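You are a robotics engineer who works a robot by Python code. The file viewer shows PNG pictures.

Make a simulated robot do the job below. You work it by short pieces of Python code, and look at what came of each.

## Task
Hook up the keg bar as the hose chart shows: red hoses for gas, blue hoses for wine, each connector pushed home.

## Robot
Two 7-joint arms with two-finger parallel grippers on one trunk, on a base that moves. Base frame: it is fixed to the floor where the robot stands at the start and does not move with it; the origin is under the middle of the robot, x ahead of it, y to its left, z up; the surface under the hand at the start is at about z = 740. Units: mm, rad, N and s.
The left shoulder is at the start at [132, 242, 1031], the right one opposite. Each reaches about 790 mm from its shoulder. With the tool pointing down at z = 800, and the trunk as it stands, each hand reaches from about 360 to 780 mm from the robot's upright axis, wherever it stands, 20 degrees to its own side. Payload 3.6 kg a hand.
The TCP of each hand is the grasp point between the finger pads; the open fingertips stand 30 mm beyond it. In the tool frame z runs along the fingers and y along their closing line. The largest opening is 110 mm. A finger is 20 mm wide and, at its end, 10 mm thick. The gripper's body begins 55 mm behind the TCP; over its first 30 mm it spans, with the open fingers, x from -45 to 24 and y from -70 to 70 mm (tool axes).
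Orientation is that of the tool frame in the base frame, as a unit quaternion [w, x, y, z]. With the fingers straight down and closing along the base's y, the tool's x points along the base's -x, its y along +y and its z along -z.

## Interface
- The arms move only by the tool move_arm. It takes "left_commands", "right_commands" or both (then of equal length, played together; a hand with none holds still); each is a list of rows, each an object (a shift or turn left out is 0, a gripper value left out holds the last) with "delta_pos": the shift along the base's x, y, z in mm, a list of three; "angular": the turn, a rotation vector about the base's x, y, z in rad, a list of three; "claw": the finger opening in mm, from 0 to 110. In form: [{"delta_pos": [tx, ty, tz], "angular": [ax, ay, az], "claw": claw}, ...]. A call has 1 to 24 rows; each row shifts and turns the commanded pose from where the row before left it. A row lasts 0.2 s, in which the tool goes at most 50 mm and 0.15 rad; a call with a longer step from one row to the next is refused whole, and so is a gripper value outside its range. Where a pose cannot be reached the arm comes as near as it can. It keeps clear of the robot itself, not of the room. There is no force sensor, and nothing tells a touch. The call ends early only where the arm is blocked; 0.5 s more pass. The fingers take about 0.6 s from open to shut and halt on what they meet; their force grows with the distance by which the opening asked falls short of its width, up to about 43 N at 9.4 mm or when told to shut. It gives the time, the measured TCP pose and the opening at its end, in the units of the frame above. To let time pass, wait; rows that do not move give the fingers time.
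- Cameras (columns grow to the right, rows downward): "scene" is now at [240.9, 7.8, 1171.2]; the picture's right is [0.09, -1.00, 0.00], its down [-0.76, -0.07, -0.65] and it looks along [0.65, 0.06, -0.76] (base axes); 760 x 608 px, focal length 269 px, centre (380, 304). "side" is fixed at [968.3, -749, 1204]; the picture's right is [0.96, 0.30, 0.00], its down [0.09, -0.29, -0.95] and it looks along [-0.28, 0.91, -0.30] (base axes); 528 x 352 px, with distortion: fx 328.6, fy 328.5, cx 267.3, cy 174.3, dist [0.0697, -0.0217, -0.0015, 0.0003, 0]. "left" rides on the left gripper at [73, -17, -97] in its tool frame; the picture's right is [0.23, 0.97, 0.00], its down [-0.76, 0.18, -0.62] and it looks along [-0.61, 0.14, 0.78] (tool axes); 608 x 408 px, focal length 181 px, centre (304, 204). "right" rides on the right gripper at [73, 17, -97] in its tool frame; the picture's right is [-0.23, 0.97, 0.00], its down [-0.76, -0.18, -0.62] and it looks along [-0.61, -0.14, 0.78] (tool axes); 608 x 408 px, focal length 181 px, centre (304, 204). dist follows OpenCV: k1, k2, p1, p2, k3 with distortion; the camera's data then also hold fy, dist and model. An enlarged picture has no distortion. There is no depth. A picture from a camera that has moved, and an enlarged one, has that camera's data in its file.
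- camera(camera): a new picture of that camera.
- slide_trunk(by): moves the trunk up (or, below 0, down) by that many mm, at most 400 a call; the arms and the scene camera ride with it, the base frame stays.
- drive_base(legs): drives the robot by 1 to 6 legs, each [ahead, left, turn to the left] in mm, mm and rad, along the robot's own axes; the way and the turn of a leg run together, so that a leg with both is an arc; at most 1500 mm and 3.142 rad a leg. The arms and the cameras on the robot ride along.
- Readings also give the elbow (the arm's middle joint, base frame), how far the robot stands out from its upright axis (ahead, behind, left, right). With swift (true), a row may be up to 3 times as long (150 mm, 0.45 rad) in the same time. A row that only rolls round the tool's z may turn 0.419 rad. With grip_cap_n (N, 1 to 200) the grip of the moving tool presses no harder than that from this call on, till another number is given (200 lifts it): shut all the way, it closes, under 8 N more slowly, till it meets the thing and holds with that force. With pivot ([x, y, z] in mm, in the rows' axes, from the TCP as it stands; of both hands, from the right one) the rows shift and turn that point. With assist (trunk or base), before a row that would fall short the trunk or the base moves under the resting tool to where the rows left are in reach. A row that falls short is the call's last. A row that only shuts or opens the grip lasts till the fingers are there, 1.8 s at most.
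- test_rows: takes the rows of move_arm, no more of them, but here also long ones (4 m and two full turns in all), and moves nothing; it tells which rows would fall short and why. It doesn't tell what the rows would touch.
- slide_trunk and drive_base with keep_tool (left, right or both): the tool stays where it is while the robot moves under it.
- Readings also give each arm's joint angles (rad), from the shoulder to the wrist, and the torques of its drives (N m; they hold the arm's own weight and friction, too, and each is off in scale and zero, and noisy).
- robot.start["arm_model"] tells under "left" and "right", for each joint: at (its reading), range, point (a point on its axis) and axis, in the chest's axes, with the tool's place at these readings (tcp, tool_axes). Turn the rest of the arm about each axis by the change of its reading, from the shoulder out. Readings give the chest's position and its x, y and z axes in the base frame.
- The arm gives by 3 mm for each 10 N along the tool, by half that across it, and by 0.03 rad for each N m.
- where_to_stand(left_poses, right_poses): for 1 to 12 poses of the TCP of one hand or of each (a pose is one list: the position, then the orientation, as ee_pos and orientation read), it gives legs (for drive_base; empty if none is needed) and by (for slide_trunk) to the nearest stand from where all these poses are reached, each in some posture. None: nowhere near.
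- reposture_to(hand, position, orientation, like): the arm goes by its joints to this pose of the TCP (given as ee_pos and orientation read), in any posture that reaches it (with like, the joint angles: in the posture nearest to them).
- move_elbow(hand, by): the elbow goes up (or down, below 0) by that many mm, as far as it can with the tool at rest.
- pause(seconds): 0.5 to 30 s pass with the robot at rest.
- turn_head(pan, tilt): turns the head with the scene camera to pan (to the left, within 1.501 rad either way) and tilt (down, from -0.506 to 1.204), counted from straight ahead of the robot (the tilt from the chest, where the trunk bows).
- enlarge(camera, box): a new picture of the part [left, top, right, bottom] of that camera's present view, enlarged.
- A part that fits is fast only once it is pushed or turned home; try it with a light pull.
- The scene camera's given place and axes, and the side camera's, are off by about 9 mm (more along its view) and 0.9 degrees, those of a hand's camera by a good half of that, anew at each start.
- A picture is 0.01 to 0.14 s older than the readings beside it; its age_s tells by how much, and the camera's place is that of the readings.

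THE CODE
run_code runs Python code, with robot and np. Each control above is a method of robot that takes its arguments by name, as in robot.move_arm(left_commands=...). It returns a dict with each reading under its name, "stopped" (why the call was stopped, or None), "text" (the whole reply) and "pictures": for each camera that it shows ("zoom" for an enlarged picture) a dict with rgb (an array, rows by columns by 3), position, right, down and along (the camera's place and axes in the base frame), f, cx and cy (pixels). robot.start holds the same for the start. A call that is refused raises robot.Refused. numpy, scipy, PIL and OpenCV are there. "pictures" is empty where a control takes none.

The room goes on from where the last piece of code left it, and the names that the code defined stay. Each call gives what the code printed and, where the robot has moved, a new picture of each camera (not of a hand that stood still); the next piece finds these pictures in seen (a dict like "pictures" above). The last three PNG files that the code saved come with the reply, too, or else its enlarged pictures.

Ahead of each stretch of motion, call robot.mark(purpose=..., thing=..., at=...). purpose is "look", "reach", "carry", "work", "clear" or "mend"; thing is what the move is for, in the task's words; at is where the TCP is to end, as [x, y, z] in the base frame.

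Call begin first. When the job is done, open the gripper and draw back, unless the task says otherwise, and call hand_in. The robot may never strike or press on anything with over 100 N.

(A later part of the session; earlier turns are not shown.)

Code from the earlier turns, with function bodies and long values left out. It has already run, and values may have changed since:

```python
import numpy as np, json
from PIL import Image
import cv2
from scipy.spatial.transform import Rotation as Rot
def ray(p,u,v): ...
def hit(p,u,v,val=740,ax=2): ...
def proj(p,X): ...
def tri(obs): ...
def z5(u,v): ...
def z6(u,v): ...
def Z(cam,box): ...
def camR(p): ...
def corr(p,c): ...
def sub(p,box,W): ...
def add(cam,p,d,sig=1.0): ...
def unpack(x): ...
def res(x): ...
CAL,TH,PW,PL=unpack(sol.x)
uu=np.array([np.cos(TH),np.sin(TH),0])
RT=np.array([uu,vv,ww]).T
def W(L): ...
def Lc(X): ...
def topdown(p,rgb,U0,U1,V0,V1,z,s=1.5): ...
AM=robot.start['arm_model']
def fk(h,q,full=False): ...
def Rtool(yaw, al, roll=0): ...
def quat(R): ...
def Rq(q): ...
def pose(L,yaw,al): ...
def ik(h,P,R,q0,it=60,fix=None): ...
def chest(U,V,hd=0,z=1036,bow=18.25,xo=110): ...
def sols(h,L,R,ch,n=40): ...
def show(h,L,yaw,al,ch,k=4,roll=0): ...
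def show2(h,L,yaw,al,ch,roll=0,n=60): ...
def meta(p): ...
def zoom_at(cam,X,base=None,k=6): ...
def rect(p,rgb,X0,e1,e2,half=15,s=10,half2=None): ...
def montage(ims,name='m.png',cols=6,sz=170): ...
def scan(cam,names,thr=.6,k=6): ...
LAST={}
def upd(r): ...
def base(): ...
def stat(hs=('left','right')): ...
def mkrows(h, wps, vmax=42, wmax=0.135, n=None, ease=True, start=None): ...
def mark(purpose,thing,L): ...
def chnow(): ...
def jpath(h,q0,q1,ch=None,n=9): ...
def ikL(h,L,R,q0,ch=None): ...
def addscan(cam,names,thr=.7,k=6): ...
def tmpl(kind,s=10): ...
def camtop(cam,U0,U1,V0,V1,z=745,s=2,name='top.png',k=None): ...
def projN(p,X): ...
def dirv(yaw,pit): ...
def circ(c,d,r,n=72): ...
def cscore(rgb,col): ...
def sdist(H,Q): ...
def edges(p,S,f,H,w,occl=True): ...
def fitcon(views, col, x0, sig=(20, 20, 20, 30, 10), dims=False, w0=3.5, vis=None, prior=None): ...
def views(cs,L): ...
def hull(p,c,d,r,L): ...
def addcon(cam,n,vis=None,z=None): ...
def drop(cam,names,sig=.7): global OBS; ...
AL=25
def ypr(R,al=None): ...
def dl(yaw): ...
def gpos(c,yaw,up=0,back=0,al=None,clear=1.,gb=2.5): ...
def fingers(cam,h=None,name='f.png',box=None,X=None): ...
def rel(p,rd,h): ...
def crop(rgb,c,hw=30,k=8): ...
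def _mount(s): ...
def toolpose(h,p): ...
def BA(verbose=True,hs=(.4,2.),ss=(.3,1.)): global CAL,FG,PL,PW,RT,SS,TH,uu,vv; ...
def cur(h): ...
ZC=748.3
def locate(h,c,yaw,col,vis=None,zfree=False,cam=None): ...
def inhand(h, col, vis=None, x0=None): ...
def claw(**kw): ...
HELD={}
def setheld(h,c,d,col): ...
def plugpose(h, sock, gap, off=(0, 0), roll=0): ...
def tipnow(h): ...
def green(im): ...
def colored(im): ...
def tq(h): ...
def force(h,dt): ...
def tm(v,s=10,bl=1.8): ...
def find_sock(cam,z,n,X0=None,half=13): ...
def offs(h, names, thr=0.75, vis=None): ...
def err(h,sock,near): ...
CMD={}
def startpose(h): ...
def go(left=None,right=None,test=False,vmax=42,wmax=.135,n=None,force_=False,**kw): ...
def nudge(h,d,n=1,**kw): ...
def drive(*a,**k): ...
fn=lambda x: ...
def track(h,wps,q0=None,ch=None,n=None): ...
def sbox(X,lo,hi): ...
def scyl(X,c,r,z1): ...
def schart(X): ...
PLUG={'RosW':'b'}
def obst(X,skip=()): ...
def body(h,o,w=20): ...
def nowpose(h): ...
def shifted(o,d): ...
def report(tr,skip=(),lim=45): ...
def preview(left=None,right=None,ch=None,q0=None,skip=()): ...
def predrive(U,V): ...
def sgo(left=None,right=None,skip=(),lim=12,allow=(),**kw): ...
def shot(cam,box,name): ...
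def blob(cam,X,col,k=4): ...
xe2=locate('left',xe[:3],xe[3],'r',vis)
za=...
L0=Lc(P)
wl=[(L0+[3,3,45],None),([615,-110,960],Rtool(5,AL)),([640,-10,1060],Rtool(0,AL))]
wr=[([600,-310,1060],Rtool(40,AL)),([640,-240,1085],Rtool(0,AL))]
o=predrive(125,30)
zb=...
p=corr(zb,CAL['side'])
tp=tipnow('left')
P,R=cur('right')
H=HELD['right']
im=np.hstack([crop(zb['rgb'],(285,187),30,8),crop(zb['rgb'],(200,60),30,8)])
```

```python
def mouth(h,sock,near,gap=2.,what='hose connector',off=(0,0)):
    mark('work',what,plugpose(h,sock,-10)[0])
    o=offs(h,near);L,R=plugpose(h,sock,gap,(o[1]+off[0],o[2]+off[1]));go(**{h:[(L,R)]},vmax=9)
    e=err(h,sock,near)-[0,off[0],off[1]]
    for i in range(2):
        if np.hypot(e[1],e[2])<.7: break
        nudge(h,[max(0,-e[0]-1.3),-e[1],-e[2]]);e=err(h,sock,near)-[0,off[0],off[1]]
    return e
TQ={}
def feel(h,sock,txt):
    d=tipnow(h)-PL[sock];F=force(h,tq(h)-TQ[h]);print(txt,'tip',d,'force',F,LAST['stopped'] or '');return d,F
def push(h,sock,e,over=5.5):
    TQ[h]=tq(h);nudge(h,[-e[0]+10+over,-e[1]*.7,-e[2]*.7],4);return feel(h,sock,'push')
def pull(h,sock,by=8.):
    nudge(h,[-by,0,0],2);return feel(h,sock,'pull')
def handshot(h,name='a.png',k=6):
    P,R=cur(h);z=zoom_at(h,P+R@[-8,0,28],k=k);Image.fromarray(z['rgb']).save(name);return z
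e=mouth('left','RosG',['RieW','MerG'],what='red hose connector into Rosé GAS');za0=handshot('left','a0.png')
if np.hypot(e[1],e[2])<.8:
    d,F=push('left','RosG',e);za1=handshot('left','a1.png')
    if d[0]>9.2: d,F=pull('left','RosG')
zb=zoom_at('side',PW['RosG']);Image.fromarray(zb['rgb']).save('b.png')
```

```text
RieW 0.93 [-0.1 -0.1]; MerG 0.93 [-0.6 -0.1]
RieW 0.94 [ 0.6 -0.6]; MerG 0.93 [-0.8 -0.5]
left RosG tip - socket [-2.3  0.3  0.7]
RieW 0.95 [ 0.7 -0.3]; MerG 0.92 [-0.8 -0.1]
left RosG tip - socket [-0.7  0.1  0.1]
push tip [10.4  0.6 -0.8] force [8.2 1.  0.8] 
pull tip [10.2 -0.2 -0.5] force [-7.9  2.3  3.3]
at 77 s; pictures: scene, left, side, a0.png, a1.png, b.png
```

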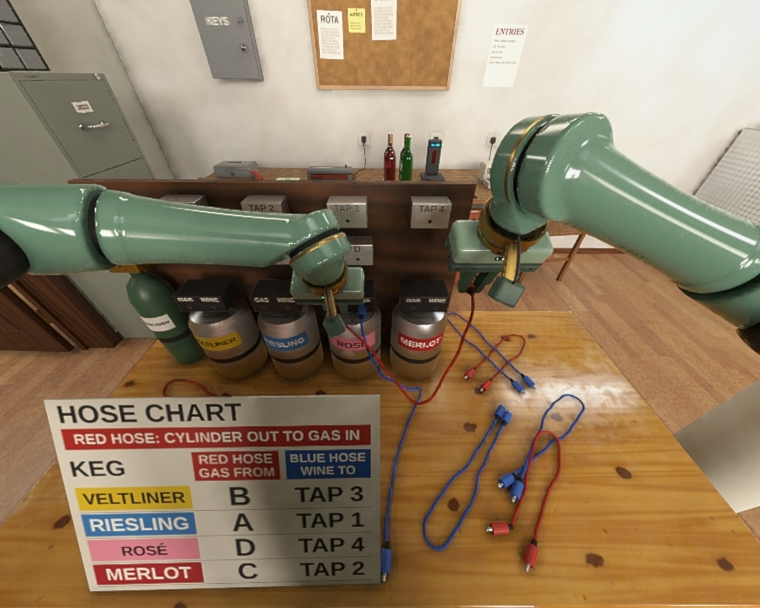

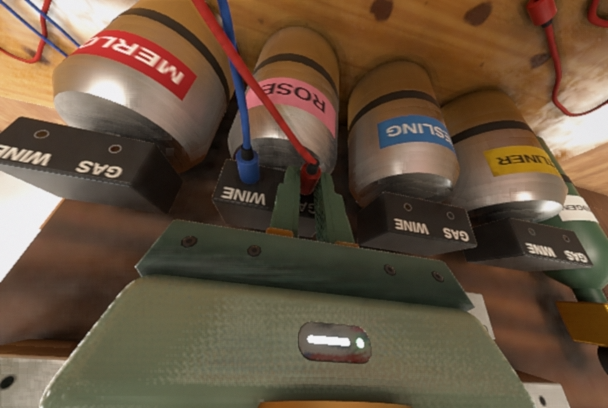

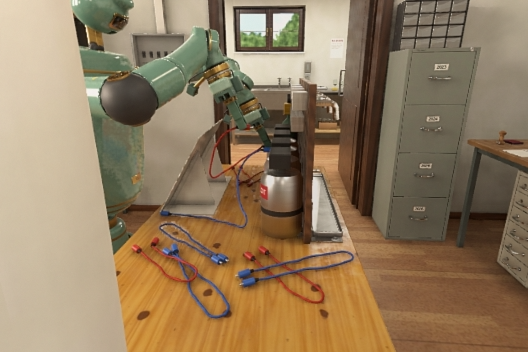

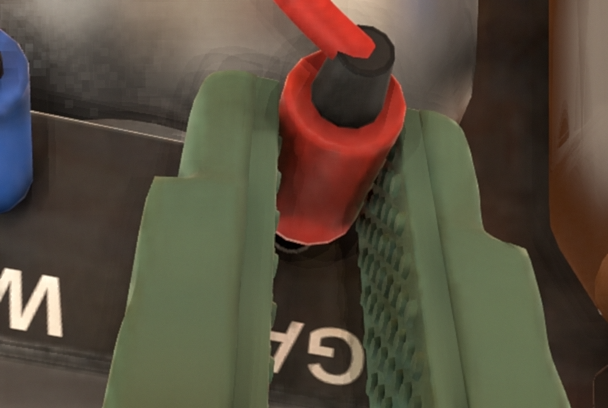

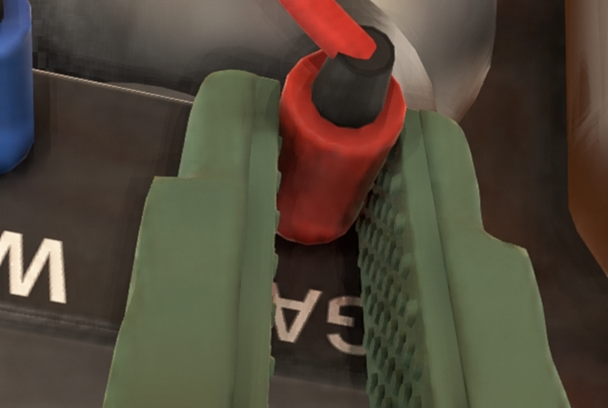

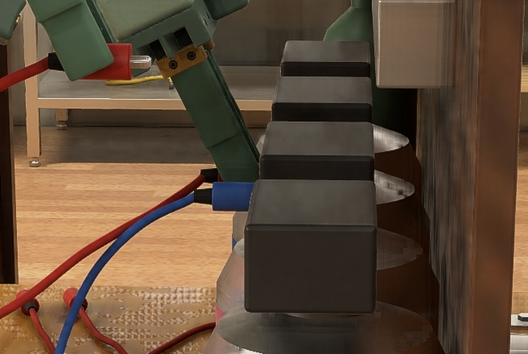

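```python
def letgo(h,sock,col,what,w=30,relax=3.):
    P,R=cur(h);L0=Lc(P);mark('clear',what,L0+[-22,0,45])
    if h in CMD: CMD[h]=(CMD[h][0]+W([relax,0,0]),CMD[h][1])
    upd(robot.move_arm(**{h+'_commands':[dict(delta_pos=W([relax,0,0]).tolist(),claw=w),dict(claw=w),dict(claw=w)]}))
    if LAST[h+'_gripper_width']<w-4: claw(**{h:w})
    PLUG[sock]=col;HELD.pop(h,None);return L0
L0=letgo('left','RosG','r','red hose connector in Rosé GAS')
L,R=plugpose('right','D',16)
wl=[(L0+[-22,0,48],None),([610,220,1100],None),([570,320,1130],None)]
wr=[([642,-100,1086],None),([675,-10,1075],None),(L-[10,0,0],R),(L,R)]
mark('carry','red hose connector to outlet D',L)
r=sgo(left=wl,right=wr,skip=('RosG',),vmax=34);stat()
vis=[];IH=inhand('right','r',vis,(HELD['right']['c'],HELD['right']['d']));e=tipnow('right')-PL['D']-offs('right',['D','C','B'],vis=vis);print(e)
zb=zoom_at('side',W(tipnow('right')));Image.fromarray(zb['rgb']).save('b.png');montage(vis,cols=4,sz=255)
def pincheck(h,cam='side',name='p.png',z=None):
    tp=tipnow(h);z=z or zoom_at(cam,W(tp));p=corr(z,CAL[cam]);P,R=cur(h);H=HELD[h];d=R@H['d'];uv=proj(p,W(tp));hw=36;k=8
    im=crop(z['rgb'],uv-[14,0],hw,k);l,t=int(uv[0]-14-hw),int(uv[1]-hw)
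    for a,r_ in((0,3),(-10,3),(-10,8)):
        q=(projN(p,circ(W(tp)+d*a,d,r_))-[l,t])*k;cv2.polylines(im,[np.round(q).astype(np.int32)],True,(0,255,0),1)
    Image.fromarray(im).save(name);print('px/mm',8*p['f']/((W(tp)-p['position'])@p['along']))
pincheck('right',z=zb)
```

```text
clearance {('left', 'keg'): (10, 'finger', 0), ('left', 'plugs'): (17, 'finger', 0), 'arms': (51, 2), ('right', 'keg'): (37, 'finger', 15), ('right', 'man'): (35, 'finger', 15), ('right', 'tap'): (38, 'body', 15)} of 16
left tcp [ 569.7  318.9 1128.6] yaw/pitch/roll [ 0.1  0.7 -0.1] w 30.6 elbow [ 319.8  552.2 1250. ] q [2.52, 1.16, -1.9, 2.22, -2.04, 1.77, -2.66]
right tcp [ 721.5   80.3 1062.7] yaw/pitch/roll [ 0.2 -0.4  0. ] w 13.9 elbow [ 517.5 -166.3 1145.5] q [1.68, -0.05, -1.18, 1.21, 1.71, -2.15, 1.85]
base [122.7  32.8   0.1] chest [ 189.8   34.2 1155.2] t 80.2 stopped None
right in hand [-3.98, -0.21, 30.09] tilt 23.4 skew 1.0
D 0.94 [0.8 1.4]; C 0.98 [0.8 1.4]; B 0.97 [0.9 1.3]
[-17.4  -0.6  -0.1]
px/mm 15.164042655820008
at 81 s; pictures: scene, right, left, side, b.png, m.png, p.png
```

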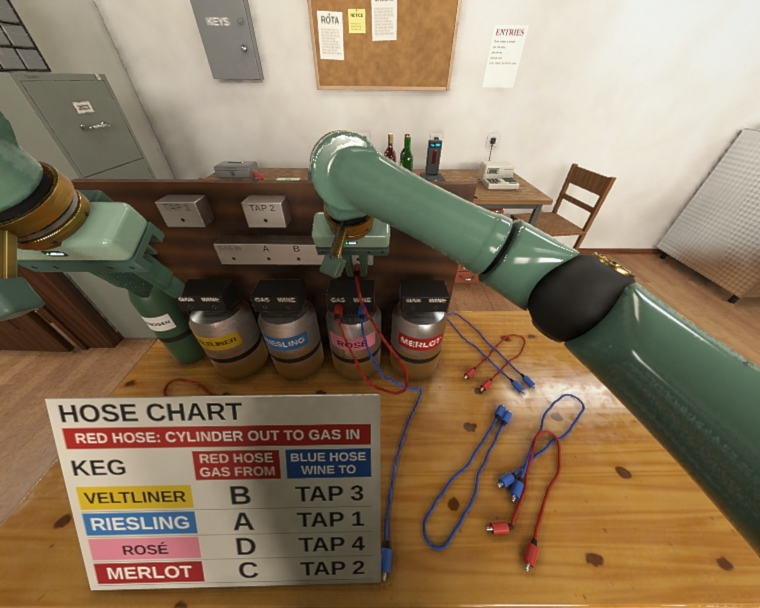

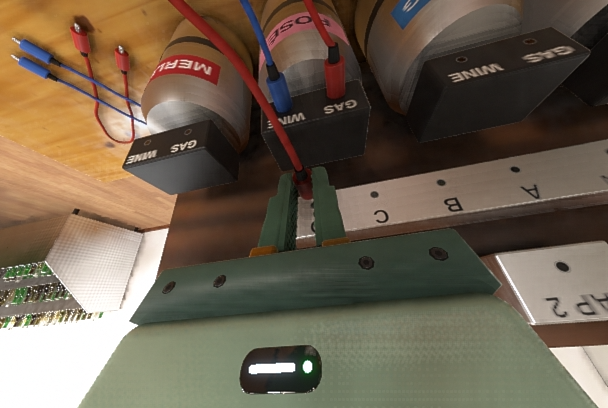

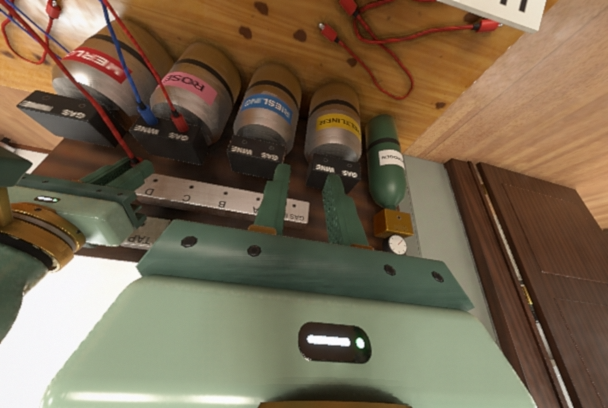

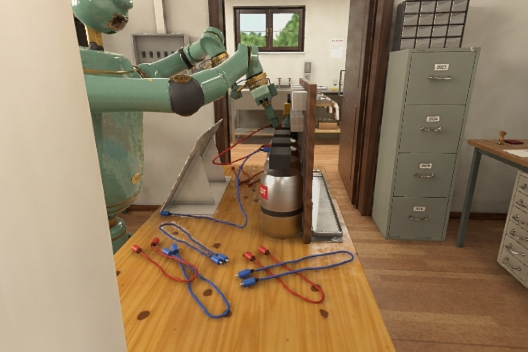

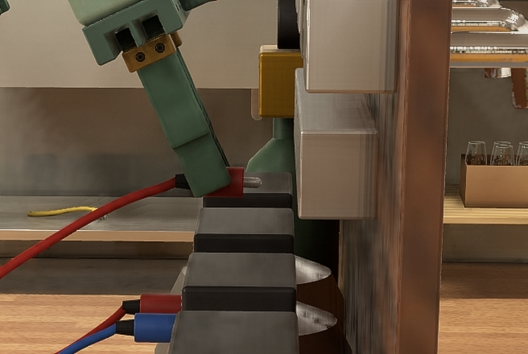

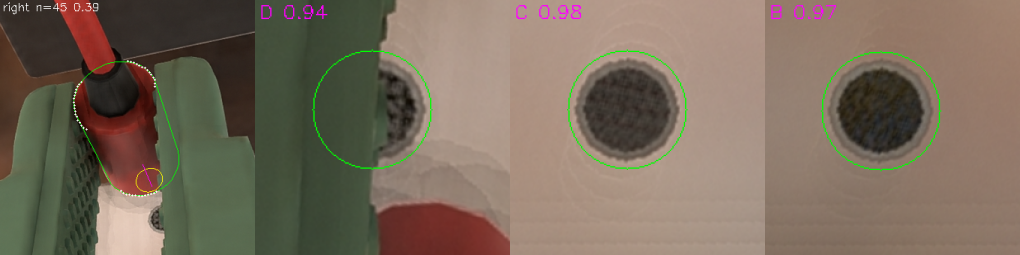

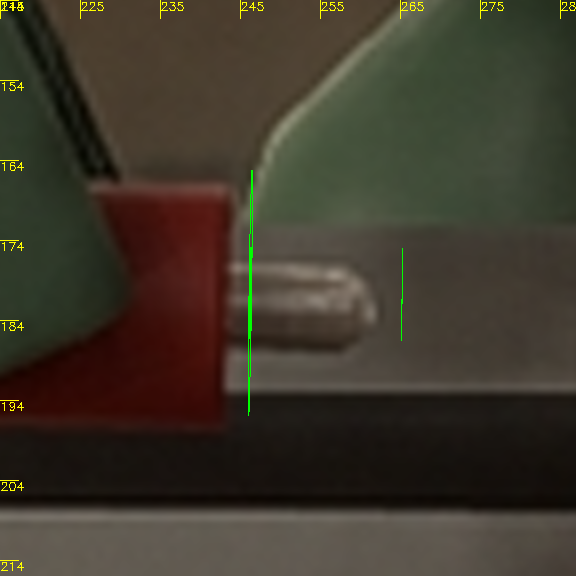

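```python
e=mouth('right','D',['C','B'],what='red hose connector into outlet D');za0=handshot('right','a0.png')
if np.hypot(e[1],e[2])<.8:
    d,F=push('right','D',e);za1=handshot('right','a1.png')
    if d[0]>8.5: d,F=pull('right','D')
zb=zoom_at('side',PW['D']);Image.fromarray(np.vstack([np.hstack([za0['rgb'],za1['rgb']]),np.pad(zb['rgb'],((0,0),(0,1216-528),(0,0)))])).save('b.png')
zt=camtop('left',470,720,300,640,z=747,s=2.5,name='top.png')
```

```text
C 0.98 [0.8 1.4]; B 0.97 [0.9 1.3]
C 0.98 [0.7 0.2]; B 0.96 [1.  0.1]
right D tip - socket [-3.1  0.7 -0.1]
C 0.98 [0.1 0.6]; B 0.97 [0.6 0.6]
right D tip - socket [-0.8 -0.9  0.3]
C 0.98 [ 0.3 -0.3]; B 0.97 [ 0.8 -0.5]
right D tip - socket [-0.9  0.5  0.1]
push tip [11.4  0.8  0.3] force [14.5  3.5  6.9] 
pull tip [11.4 -0.6  0.9] force [-1.6  2.7  2.1]
at 85 s; pictures: scene, right, side, a1.png, b.png, top.png
```

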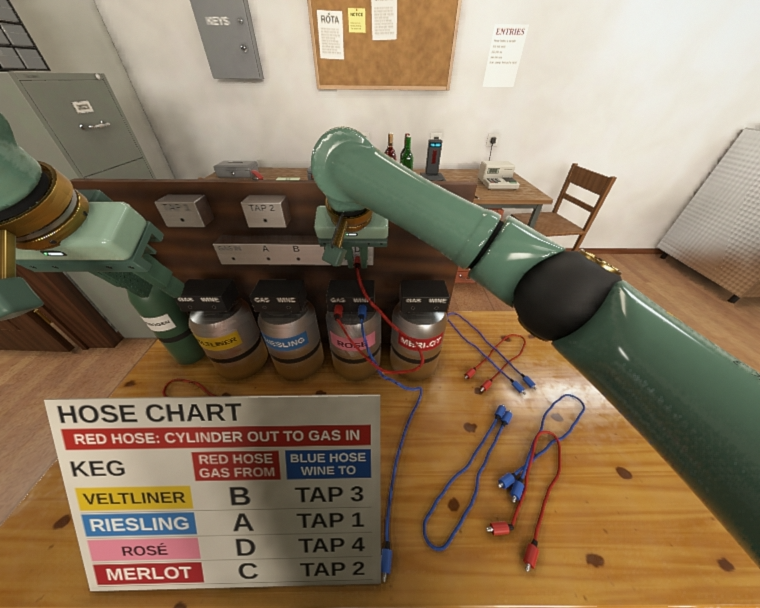

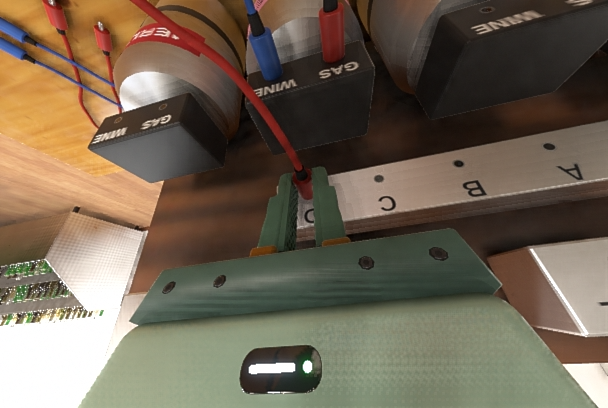

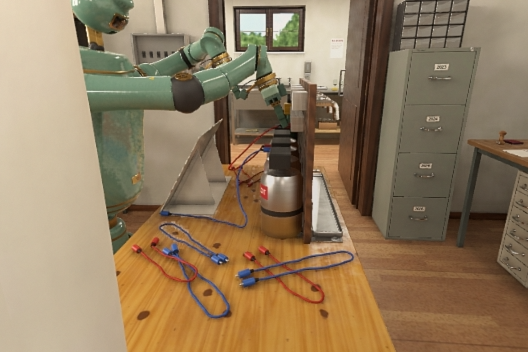

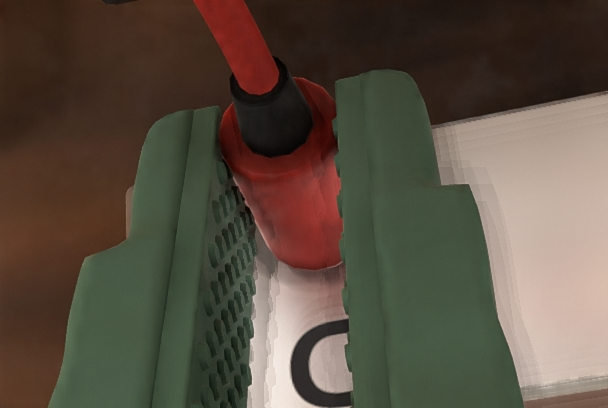

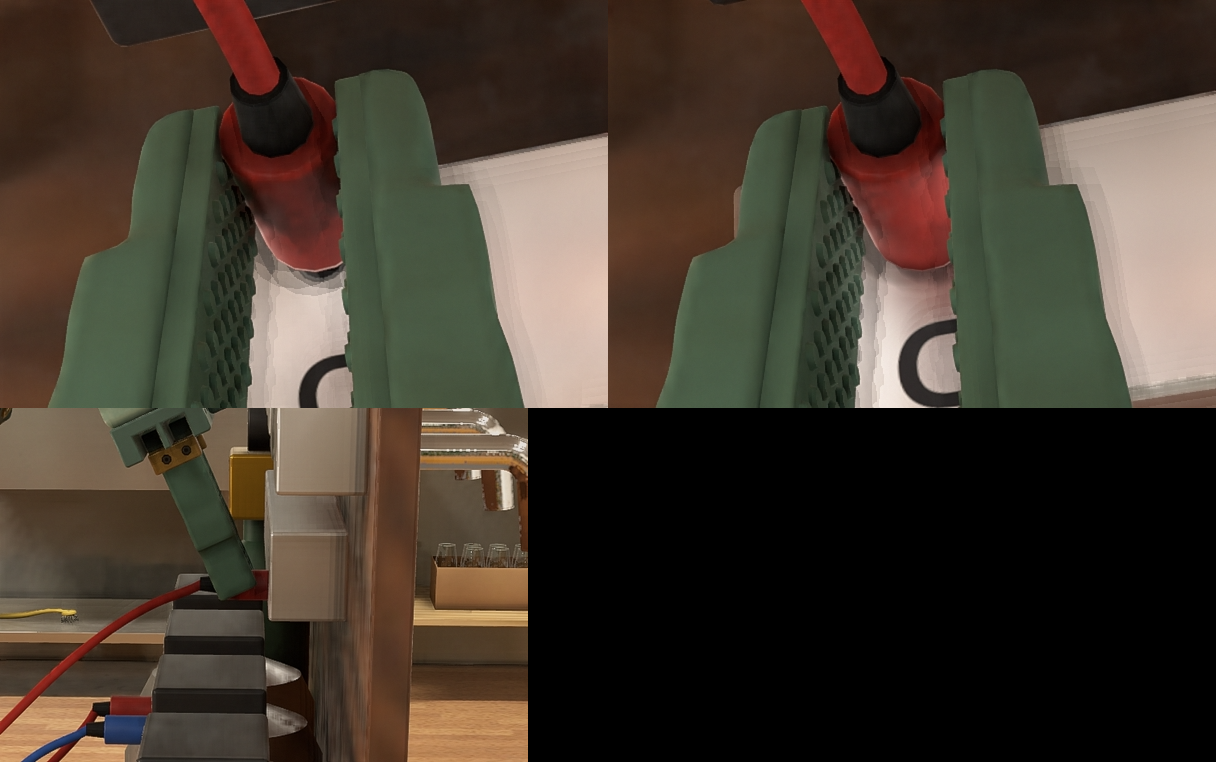

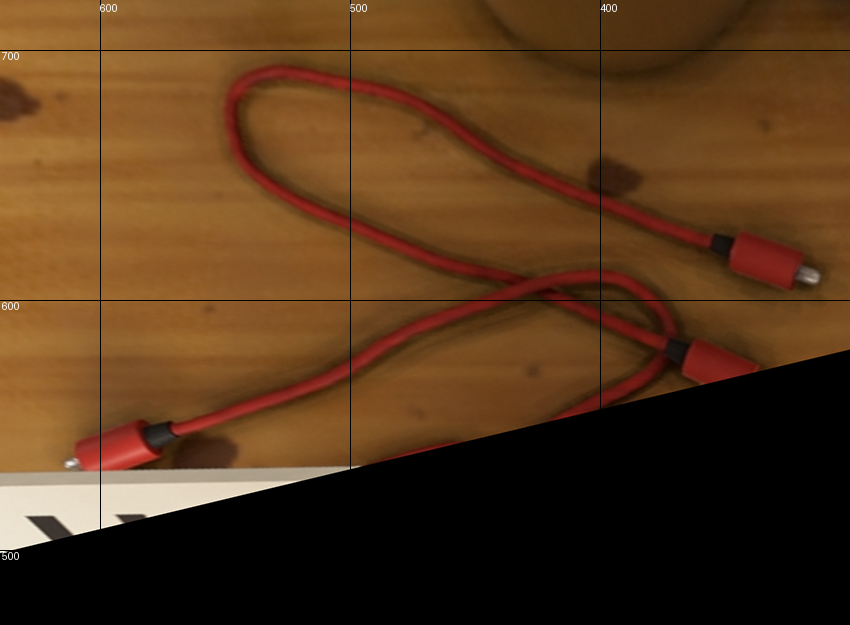

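```python
d,F=pull('right','D',2.5)
def pull(h,sock,by=None):
    if by is None: by=float(np.clip(force(h,tq(h)-TQ[h])[0]/2+3.2,5,12))
    nudge(h,[-by,0,0],2);return feel(h,sock,'pull')
vis=[];xD1=fitcon(views(['scene','side'],[405,-165,ZC]),'r',[405,-165,ZC,90,0],vis=vis,w0=5);xD2=fitcon(views(['scene','side'],[372,-201,ZC]),'r',[372,-201,ZC,140,0],vis=vis,w0=5);print(xD1,xD2);montage(vis,cols=4,sz=255)
def seq(steps,b0=None):
    # preview a chain: ('drive',U,V[,hd]) or dict(left=..,right=..)
    q={h:np.array(LAST[h+'_joint angles']) for h in('left','right')};ch=chnow();b=base()
    def pose_(h):
        c,Rc=ch;p,r_,pts,_=fk(h,q[h],True);return dict(q=q[h],ok=True,sh=Lc(Rc@pts[1]+c),el=Lc(Rc@pts[3]+c),wr=Lc(Rc@pts[5]+c),P=Lc(Rc@p+c),R=RT.T@Rc@r_)
    for i,s in enumerate(steps):
        if isinstance(s,tuple):
            b1=np.array([s[1],s[2],s[3] if len(s)>3 else 0]);tr=dict(left=[],right=[]);c0,R0=ch
            for t in np.linspace(0,1,20):
                bt=b+t*(b1-b);Rz=Rot.from_euler('z',np.radians(bt[2]-b[2])).as_matrix();ch=(W([bt[0],bt[1],0])+Rz@(c0-W([b[0],b[1],0])),Rz@R0)
                for h in tr: tr[h].append(pose_(h))
            b=b1;print(i,'drive',end=' ');report(tr);continue
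        if 'elbow' in s:
            h,dz=s['elbow'];c,Rc=ch;P,R=fk(h,q[h]);z0=pose_(h)['el'][2]
            for _ in range(200):
                p,r_,pts,axs=fk(h,q[h],True);J=np.vstack([np.cross(axs,p-pts).T/300,axs.T]);nv=np.linalg.svd(J)[2][-1];z1=pose_(h)['el'][2]
                if abs(z1-z0-dz)<3:break
                qq=q[h];q[h]=qq+.02*nv
                if (pose_(h)['el'][2]-z1)*(z0+dz-z1)<0: q[h]=qq-.02*nv
                q[h],_=ik(h,P,R,q[h])
            print(i,'elbow',pose_(h)['el'],q[h].round(2).tolist());continue
        H={h:s[h] for h in('left','right') if h in s};n=max(len(track(h,w,q[h],ch)) for h,w in H.items())
        tr={h:(track(h,H[h],q[h],ch,n)[:n] if h in H else [pose_(h)]*n) for h in('left','right')}
        for h in H:
            rg=np.array(AM[h]['range']);Q=np.array([o['q'] for o in tr[h]]);m=np.minimum(Q-rg[:,0],rg[:,1]-Q).min(0);q[h]=Q[-1]
            print(i,h,'ok' if all(o['ok'] for o in tr[h]) else 'FAIL',Q[-1].round(2).tolist(),'elbow',tr[h][-1]['el'].round(),'margin',m.min().round(2),'j',m.argmin()+1,'|q6|',np.abs(Q[:,5]).min().round(2))
        print('  ',end='');report(tr,s.get('skip',()))
P,R=cur('right');L0=Lc(P)
s0=dict(right=[(L0+[-22,0,48],None),([640,-20,1120],Rtool(20,AL)),([520,-230,1020],Rtool(80,AL),36)],left=[([540,150,1120],Rtool(40,AL),36)])
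s2=dict(left=[([470,-110,1000],Rtool(70,AL)),([410,-185,860],Rtool(xD1[3],AL)),(gpos(xD1,xD1[3],up=24,back=8),None)],right=[([470,-440,950],Rtool(120,AL))])
seq([s0,('drive',125,-140),s2,dict(left=[(gpos(xD1,xD1[3]),None)]),
 dict(left=[(gpos(xD1,xD1[3],up=50),None),([520,-130,880],Rtool(65,AL)),([615,-85,900],Rtool(40,AL))],right=[([470,-440,950],None),([450,-380,900],None),(gpos(xD2,xD2[3],up=24,back=8),Rtool(xD2[3],AL))]),dict(right=[(gpos(xD2,xD2[3]),None)]),
 dict(left=[([640,-10,1000],Rtool(15,AL)),([650,40,1085],Rtool(0,AL))],right=[(gpos(xD2,xD2[3],up=60),None),([500,-230,930],Rtool(70,AL)),([640,-190,1010],Rtool(0,AL))]),('drive',125,20)])
```

```text
pull tip [8.2 0.  0.2] force [-6.6 -0.5  0.8] 
[ 405.8 -162.6  748.5   93.9   -0.5] [ 372.4 -200.7  748.2  140.5    0.5]
0 left ok [2.4, 0.44, -1.75, 2.09, -2.03, 2.06, -1.58] elbow [ 445.  384. 1327.] margin 0.26 j 4 |q6| 1.78
0 right ok [0.77, 0.99, -0.21, 2.23, 2.51, -2.31, 0.4] elbow [ 331. -466. 1023.] margin 0.27 j 4 |q6| 2.14
  clearance {('right', 'man'): (18, 'finger', 0), ('right', 'tap'): (23, 'body', 0)} of 25
1 drive clearance {} of 20
2 left ok [1.5, -0.26, -1.98, 1.62, -2.32, 2.01, -0.22] elbow [ 493.   -4. 1068.] margin 0.14 j 2 |q6| 2.01
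2 right ok [0.46, 1.0, -0.08, 2.19, 2.74, -2.58, -0.2] elbow [ 286. -642.  995.] margin 0.12 j 5 |q6| 2.32
  clearance {('left', 'chart'): (25, 'upper', 19), ('left', 'table'): (27, 'finger', 19), ('right', 'pillar'): (45, 'cam', 19)} of 20
3 left ok [1.45, -0.25, -2.02, 1.6, -2.35, 1.97, -0.21] elbow [ 490.    1. 1053.] margin 0.15 j 2 |q6| 1.97
  clearance {('left', 'chart'): (10, 'upper', 1), ('left', 'table'): (3, 'finger', 1), ('right', 'pillar'): (45, 'cam', 1)} of 2
4 left ok [1.95, 0.14, -2.05, 1.77, -2.29, 1.66, -1.28] elbow [ 520.  120. 1202.] margin 0.16 j 2 |q6| 1.66
4 right ok [0.28, 0.29, -0.66, 2.2, 2.09, -2.82, -0.13] elbow [ 265. -454.  852.] margin 0.04 j 6 |q6| 2.58
  clearance {('left', 'chart'): (19, 'upper', 0), ('left', 'table'): (23, 'finger', 0), 'arms': (-19, 8), ('right', 'table'): (27, 'finger', 15)} of 16
5 right ok [0.17, 0.21, -0.6, 2.16, 1.98, -2.86, -0.24] elbow [ 233. -430.  843.] margin 0.0 j 6 |q6| 2.85
  clearance {('right', 'table'): (3, 'finger', 1), 'arms': (48, 0)} of 2
6 left ok [2.39, 0.71, -2.0, 1.98, -1.97, 1.47, -2.34] elbow [ 422.  287. 1292.] margin 0.51 j 4 |q6| 1.46
6 right ok [1.39, 0.29, -1.07, 1.89, 1.89, -2.54, 2.28] elbow [ 503. -445. 1058.] margin 0.05 j 6 |q6| 2.46
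  clearance {('right', 'table'): (22, 'finger', 0), 'arms': (46, 7), ('left', 'keg'): (36, 'finger', 9)} of 39
7 drive clearance {} of 20
at 86 s; pictures: scene, side, m.png
```

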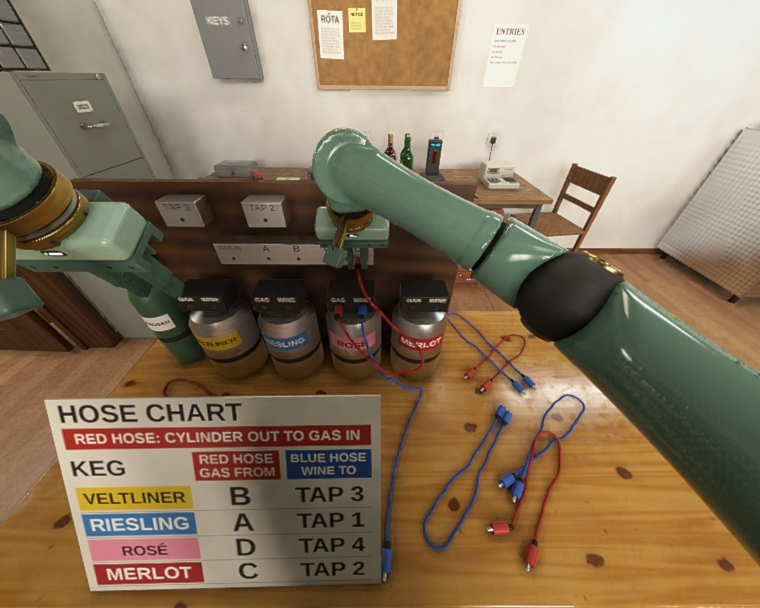

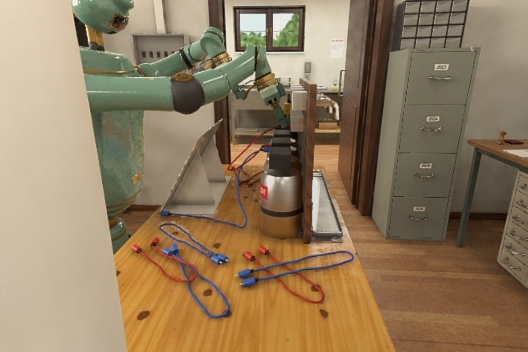

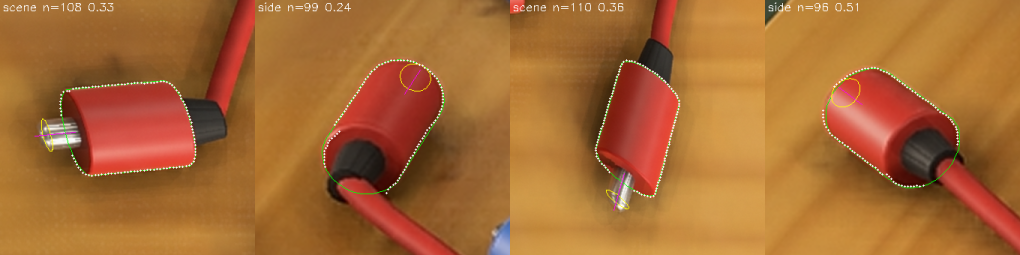

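```python
zb2=zoom_at('side',PW['D']);za2=handshot('right','a2.png');uv=proj(corr(zb2,CAL['side']),PW['D'])
Image.fromarray(np.vstack([np.hstack([za1['rgb'],za2['rgb']]),np.pad(np.hstack([crop(zb['rgb'],uv-[25,0],50,6),crop(zb2['rgb'],uv-[25,0],50,6)]),((0,0),(0,16),(0,0)))])).save('b.png')
print(Lc(LAST['right_ee_pos']),Lc(cur('right')[0]),offs('right',['C','B','A','RieW','MerG']))
```

```text
C 0.98 [ 0.6 -0.1]; B 0.97 [ 1.2 -0.3]; A 0.98 [ 1.9 -0.3]; RieW 0.94 [ 2.1 -1.9]; MerG 0.96 [-1.3 -1.1]
[ 747.5   79.7 1060.3] [ 747.    80.2 1061.3] [ 0.   0.9 -0.7]
at 86 s; pictures: a2.png, b.png
```

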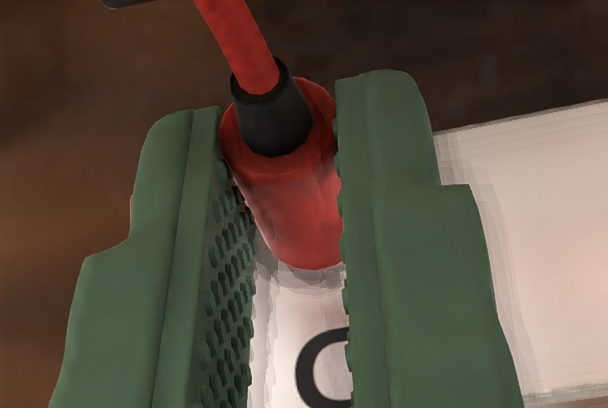

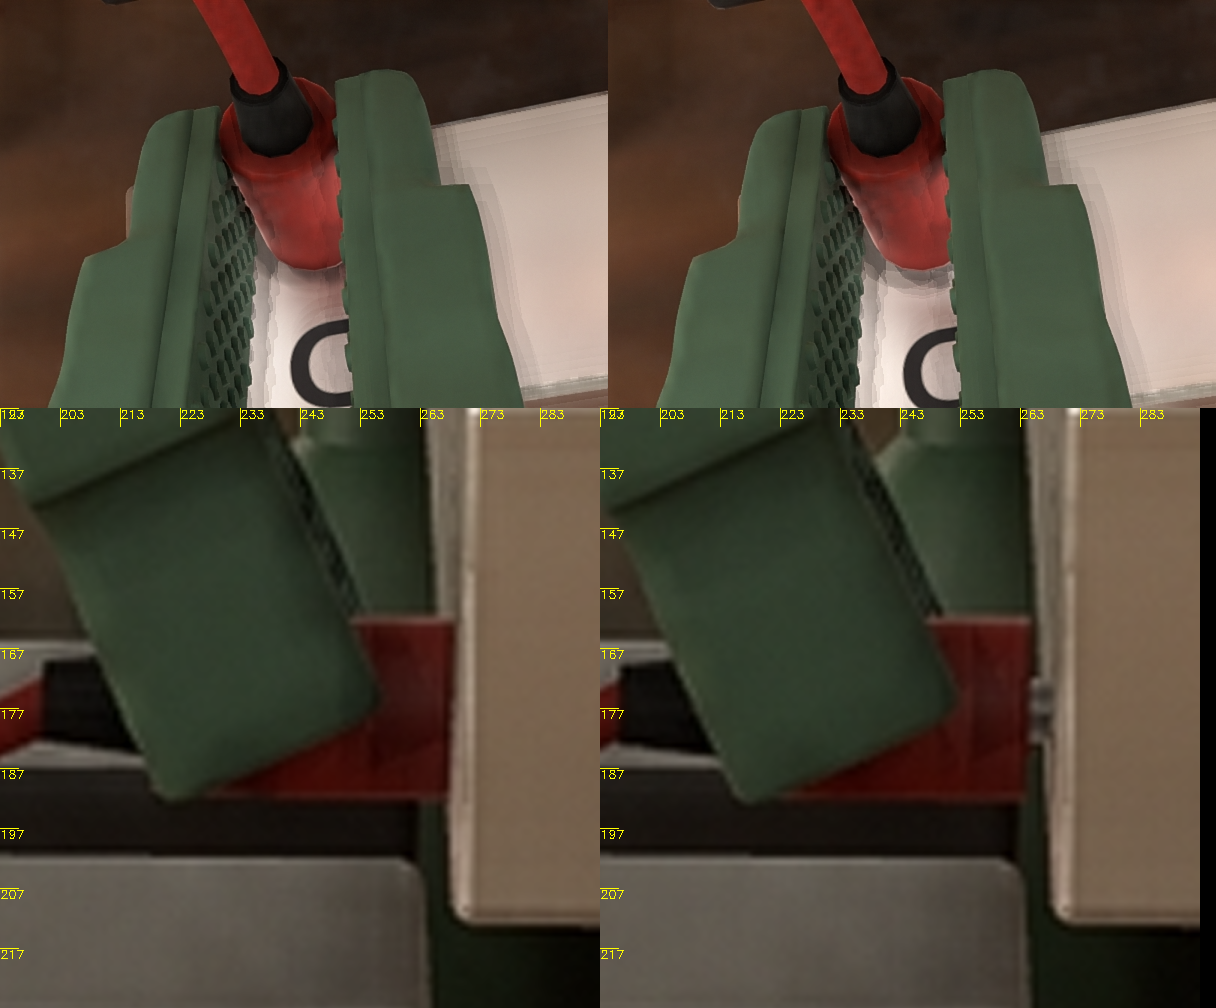

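```python
mark('mend','red hose connector into outlet D',plugpose('right','D',-10)[0])
def sidecrop(sock,hw=40,k=6):
    z=zoom_at('side',PW[sock]);uv=proj(corr(z,CAL['side']),PW[sock]);return crop(z['rgb'],uv-[18,0],hw,k)
nudge('right',[15,0,0],4);d,F=feel('right','D','push');c1=sidecrop('D')
d,F=pull('right','D',float(F[0]/2.1+3.6));c2=sidecrop('D')
Image.fromarray(np.hstack([c1,c2])).save('b.png')
```

```text
push tip [12.   0.9  0.6] force [23.   6.3  7.3] 
pull tip [9.4 0.7 0.1] force [-5.7  1.3 -0.6]
at 88 s; pictures: scene, side, b.png
```

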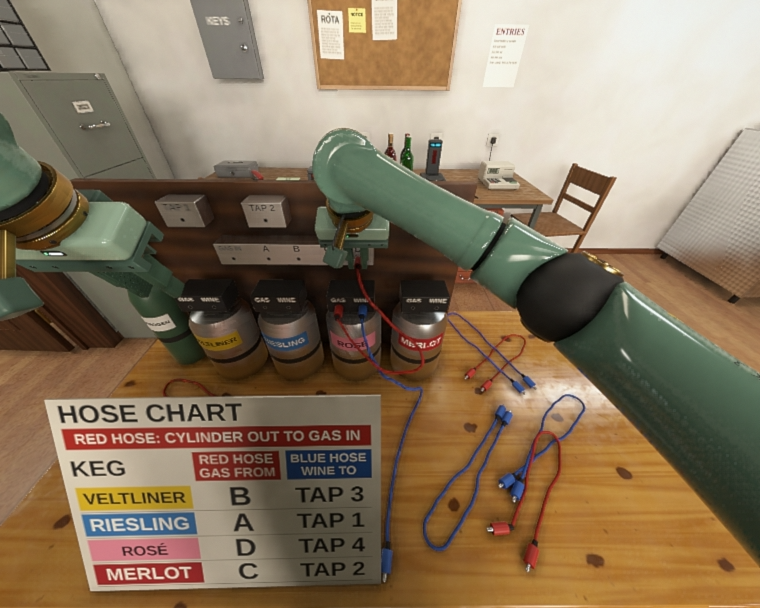

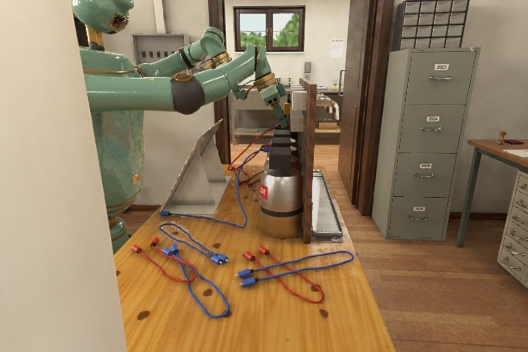

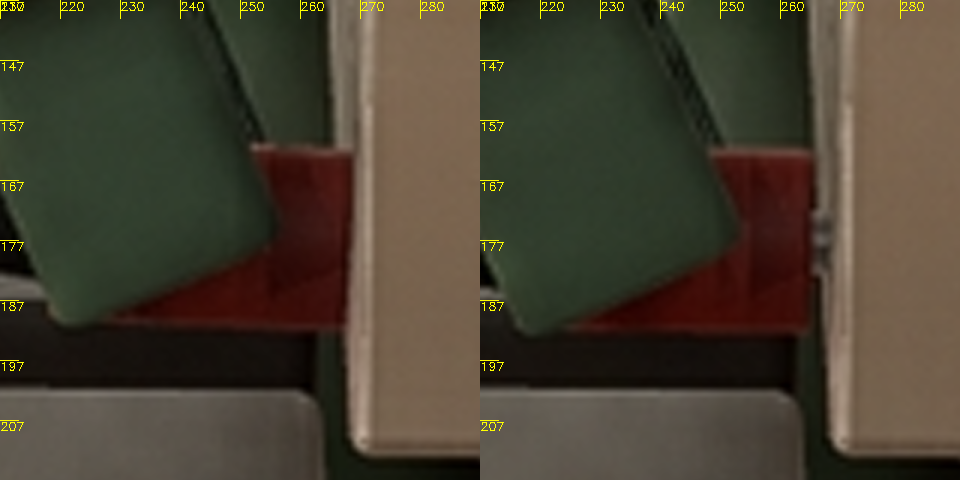

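```python
nudge('right',[2.5,0,0],1);d,F=feel('right','D','relaxed');c1=sidecrop('D')
nudge('right',[7,0,0],2);d,F=feel('right','D','push');c2=sidecrop('D')
Image.fromarray(np.hstack([c1,c2])).save('b.png')
z=zoom_at('side',PW['RosG']);p=corr(z,CAL['side']);uv=proj(p,PW['RosG']-20*uu);im=crop(z['rgb'],uv+[0,10],40,12)
for s in('RosG','RosW'):
    q=(projN(p,circ(PW[s]-26*uu,uu,8))-[int(uv[0]-40),int(uv[1]+10-40)])*12;cv2.polylines(im,[np.round(q).astype(np.int32)],True,(0,255,0),1)
Image.fromarray(im).save('c.png')
```

```text
relaxed tip [ 9.3  0.3 -0. ] force [-2.1  2.1  0.1] 
push tip [11.7  0.  -0. ] force [11.9  4.2  3.1]
at 89 s; pictures: scene, side, b.png, c.png
```

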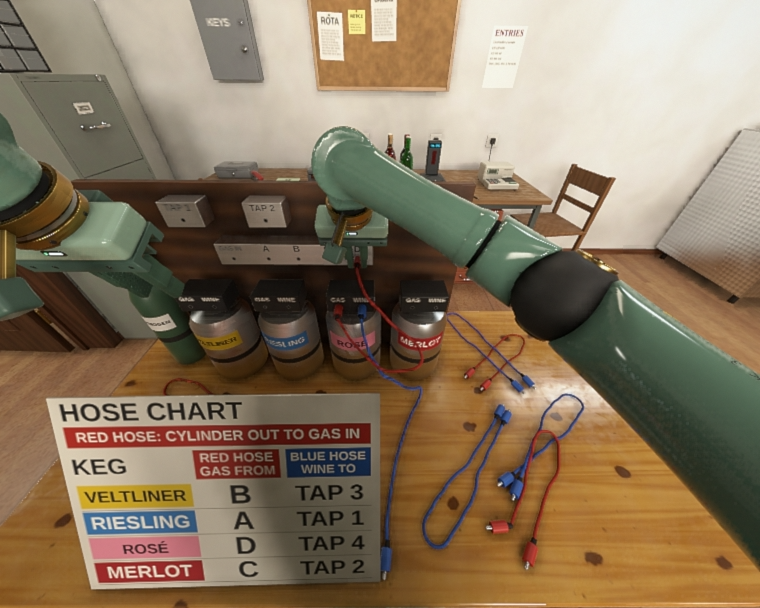

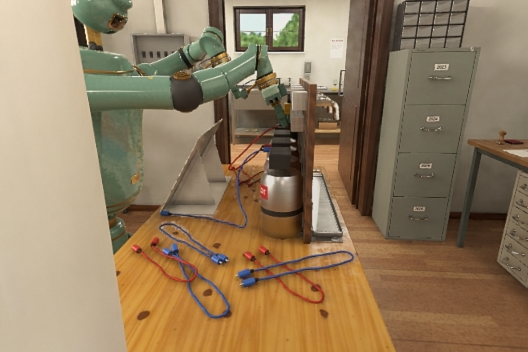

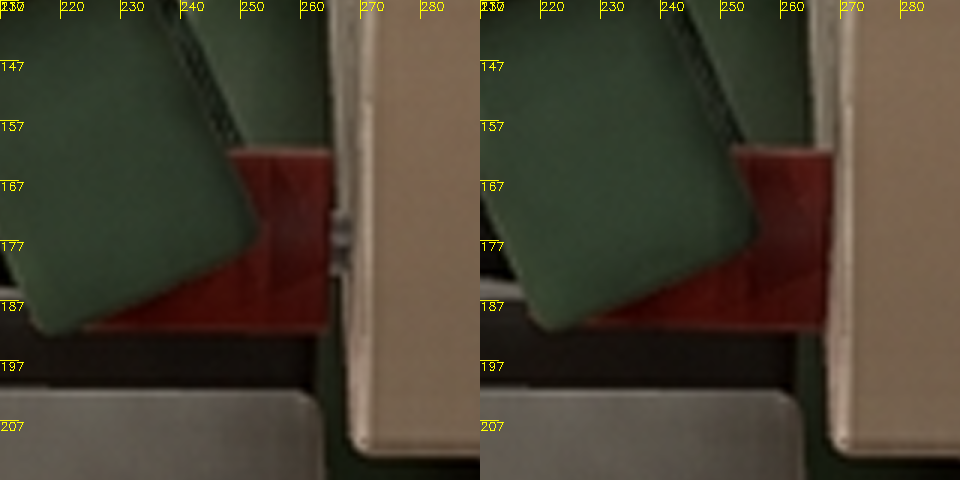

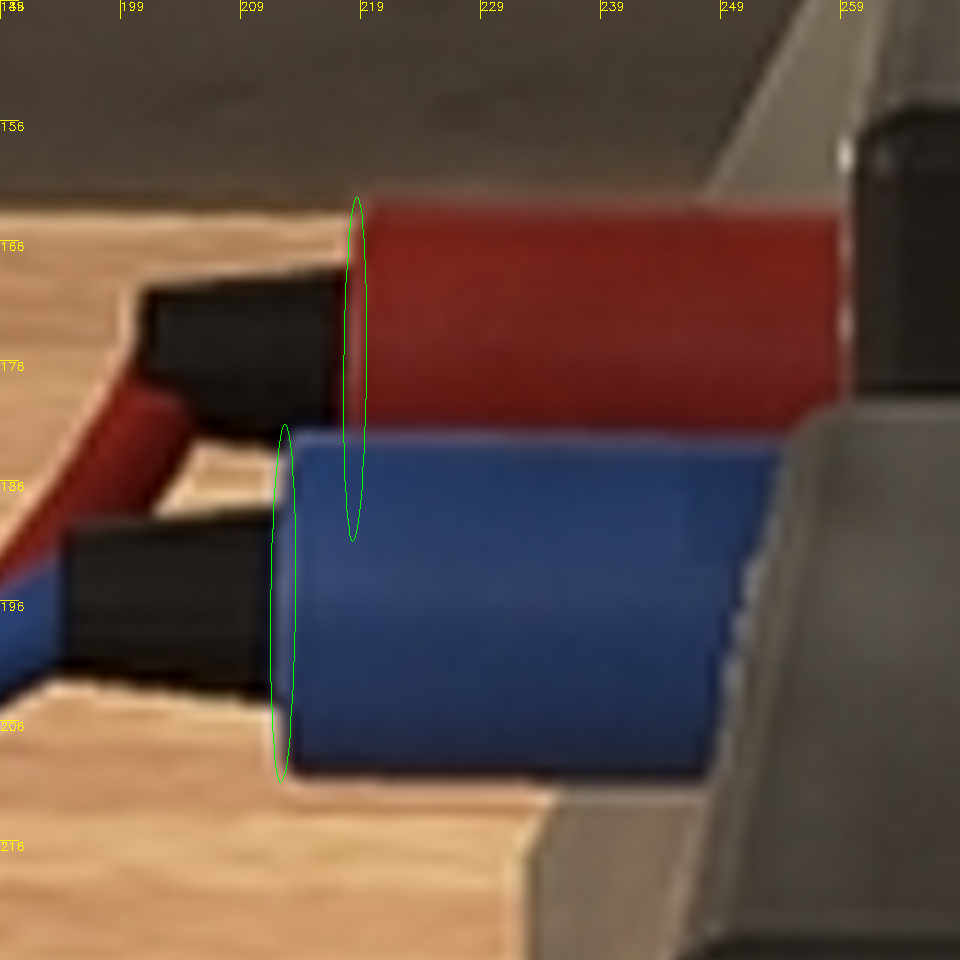

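```python
def poseq(h,q,ch):
    c,Rc=ch;p,r_,pts,_=fk(h,q,True);return dict(q=np.array(q),ok=True,sh=Lc(Rc@pts[1]+c),el=Lc(Rc@pts[3]+c),wr=Lc(Rc@pts[5]+c),P=Lc(Rc@p+c),R=RT.T@Rc@r_)
def armclear(h,o):
    X,rs=body(h,o);X,rs=X[:22],rs[:22];D=obst(X);k=min(D,key=lambda k:(D[k]-rs).min());return float((D[k]-rs).min()),k
def manifold(h,L,R,ch,br):
    c,Rc=ch;P=Rc.T@(W(L)-c);Rr=Rc.T@R;rg=np.array(AM[h]['range']);out=[]
    seeds=[[1.5,.3,-1.7,1.7,-br*1.9,br*1.6,q7] for q7 in(-2,0,2)]+[[.7,.3,-.9,1.7,br*2.3,br*2,q7] for q7 in(-2,0,2)]+[[2.2,.5,-1.9,1.7,-br*1.9,br*1.6,q7] for q7 in(-2,0,2)]
    for s in seeds:
        q,ok=ik(h,P,Rr,s,100)
        if not ok or np.sign(q[5])!=br or q[2]>.3 or any(np.abs(q-o).max()<.25 for o in out): continue
        out.append(q)
        for sg in(1,-1):
            qq=q.copy();prev=None
            for _ in range(40):
                p,r_,pts,axs=fk(h,qq,True);nv=np.linalg.svd(np.vstack([np.cross(axs,p-pts).T/300,axs.T]))[2][-1]
                nv=nv*sg if prev is None else nv*np.sign(nv@prev);prev=nv;q2=qq+.15*nv
                if (q2<rg[:,0]).any() or (q2>rg[:,1]).any() or np.sign(q2[5])!=br or q2[2]>.3: break
                qq,ok=ik(h,P,Rr,q2)
                if not ok:break
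                out.append(qq)
    return out
BR=dict(left=1,right=-1)
def best(h,L,R,ch,br=None,pr=True):
    rg=np.array(AM[h]['range']);B=None
    for q in manifold(h,L,R,ch,br or BR[h]):
        o=poseq(h,q,ch);cl,k=armclear(h,o);m=min(np.minimum(q-rg[:,0],rg[:,1]-q).min(),abs(q[5])-.2);s=min(cl/70,m/.4,1)+.1*min(m,.6)+.05*min(cl,100)/70
        if B is None or s>B[0]: B=(s,q,cl,k,m,o['el'])
    if pr: print(h,'none' if B is None else f'{B[1].round(2).tolist()} clear {B[2]:.0f} {B[3]} margin {B[4]:.2f} elbow {B[5].round()}')
    return None if B is None else B[1]
def chs(U,V,hd=0): return chest(U,V,hd,z=1155.3,bow=10.3,xo=65)
for b in((125,-100),(125,-140),(125,-180),(70,-140)):
    print(b)
    for h in('left','right'):
        for x_ in(xD1,xD2): best(h,gpos(x_,x_[3]),Rtool(x_[3],AL),chs(*b))
```

```text
(125, -100)
left [1.42, -0.36, -2.0, 1.42, -2.35, 2.01, -0.29] clear 6 chart margin 0.04 elbow [ 472.    7. 1048.]
left [1.44, -0.37, -2.0, 1.32, -1.91, 1.7, 0.47] clear 12 chart margin 0.04 elbow [ 474.    5. 1055.]
right [1.01, 0.79, -1.63, 2.29, 1.18, -1.24, 0.24] clear 68 table margin 0.23 elbow [ 386. -542.  988.]
right [0.23, 0.43, -0.63, 2.2, 1.87, -2.52, -0.46] clear 68 table margin 0.31 elbow [ 248. -456.  863.]
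(125, -140)
left [1.53, -0.28, -2.09, 1.6, -2.21, 1.85, -0.15] clear 32 chart margin 0.12 elbow [ 491.   -9. 1073.]
left [1.51, -0.26, -2.05, 1.5, -1.87, 1.61, 0.56] clear 24 chart margin 0.14 elbow [ 492.   -3. 1068.]
right [1.12, 0.63, -1.74, 2.24, 1.15, -1.24, 0.39] clear 68 table margin 0.28 elbow [ 423. -543.  989.]
right [0.3, 0.35, -0.75, 2.15, 1.81, -2.48, -0.4] clear 68 table margin 0.36 elbow [ 267. -471.  857.]
(125, -180)
left [1.59, -0.19, -2.14, 1.75, -2.17, 1.76, -0.06] clear 52 chart margin 0.21 elbow [ 504.  -22. 1087.]
left [1.57, -0.16, -2.1, 1.65, -1.83, 1.52, 0.63] clear 44 chart margin 0.24 elbow [ 505.  -14. 1083.]
right [1.45, 0.38, -2.08, 2.16, 1.05, -0.98, 0.67] clear 68 table margin 0.35 elbow [ 491. -515. 1051.]
right [0.95, 0.51, -1.48, 2.09, 1.66, -1.64, -0.46] clear 68 table margin 0.43 elbow [ 410. -548.  948.]
(70, -140)
left [1.47, -0.22, -2.0, 1.45, -2.34, 1.97, -0.39] clear 31 chart margin 0.18 elbow [ 438.    8. 1059.]
left [1.46, -0.22, -1.96, 1.33, -1.97, 1.76, 0.32] clear 31 chart margin 0.18 elbow [ 437.    6. 1056.]
right [1.3, 0.6, -1.82, 2.08, 1.29, -1.06, 0.24] clear 68 table margin 0.43 elbow [ 397. -534. 1026.]
right [1.31, 0.6, -1.78, 1.99, 1.8, -1.29, -0.74] clear 68 table margin 0.53 elbow [ 399. -534. 1029.]
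at 89 s; pictures: none, as the robot has not moved
```

```python
B1=(115,-175);chB=chs(*B1)
qg=best('right',gpos(xD2,xD2[3]),Rtool(xD2[3],AL),chB)
Lw,Rw=np.array([440,-400,900.]),Rtool(130,AL)
tb=track('right',[(gpos(xD2,xD2[3],up=24,back=8),None),(Lw,Rw)],qg,chB);qw=tb[-1]['q'];print(qw.round(2).tolist(),tb[-1]['el'],armclear('right',tb[-1]))
def jprev(h,q1,q0=None,ch=None,other=None):
    ch=ch or chnow();q0=np.array(LAST[h+'_joint angles'] if q0 is None else q0);o='left' if h=='right' else 'right'
    tr={h:[poseq(h,q0+(np.array(q1)-q0)*t,ch) for t in np.linspace(0,1,25)]};tr[o]=[other or nowpose(o)]*25
    print('tcp path',[t['P'].round().tolist() for t in tr[h][::4]]);return report(tr)
t1=track('right',[(L0+[-22,0,48],None),([660,20,1130],Rtool(10,AL))]);jprev('right',qw,t1[-1]['q'])
report(dict(left=[shifted(nowpose('left'),np.array([0,-t,0])) for t in np.linspace(0,208,20)],right=[shifted(tb[-1],np.array([0,208-t,0])) for t in np.linspace(0,208,20)]))
```

```text
right [1.04, 0.52, -1.56, 2.07, 1.67, -1.55, -0.51] clear 68 table margin 0.45 elbow [ 415. -548.  966.]
[1.28, 1.2, -1.34, 2.27, 2.22, -1.64, -0.77] [ 325.6 -697.7 1095.2] (49.91840754137857, 'pillar')
tcp path [[660.0, 20.0, 1130.0], [652.0, -25.0, 1080.0], [631.0, -67.0, 1031.0], [598.0, -106.0, 987.0], [555.0, -141.0, 949.0], [504.0, -169.0, 920.0], [448.0, -191.0, 902.0]]
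clearance {} of 25
clearance {} of 20
at 89 s; pictures: none, as the robot has not moved
```

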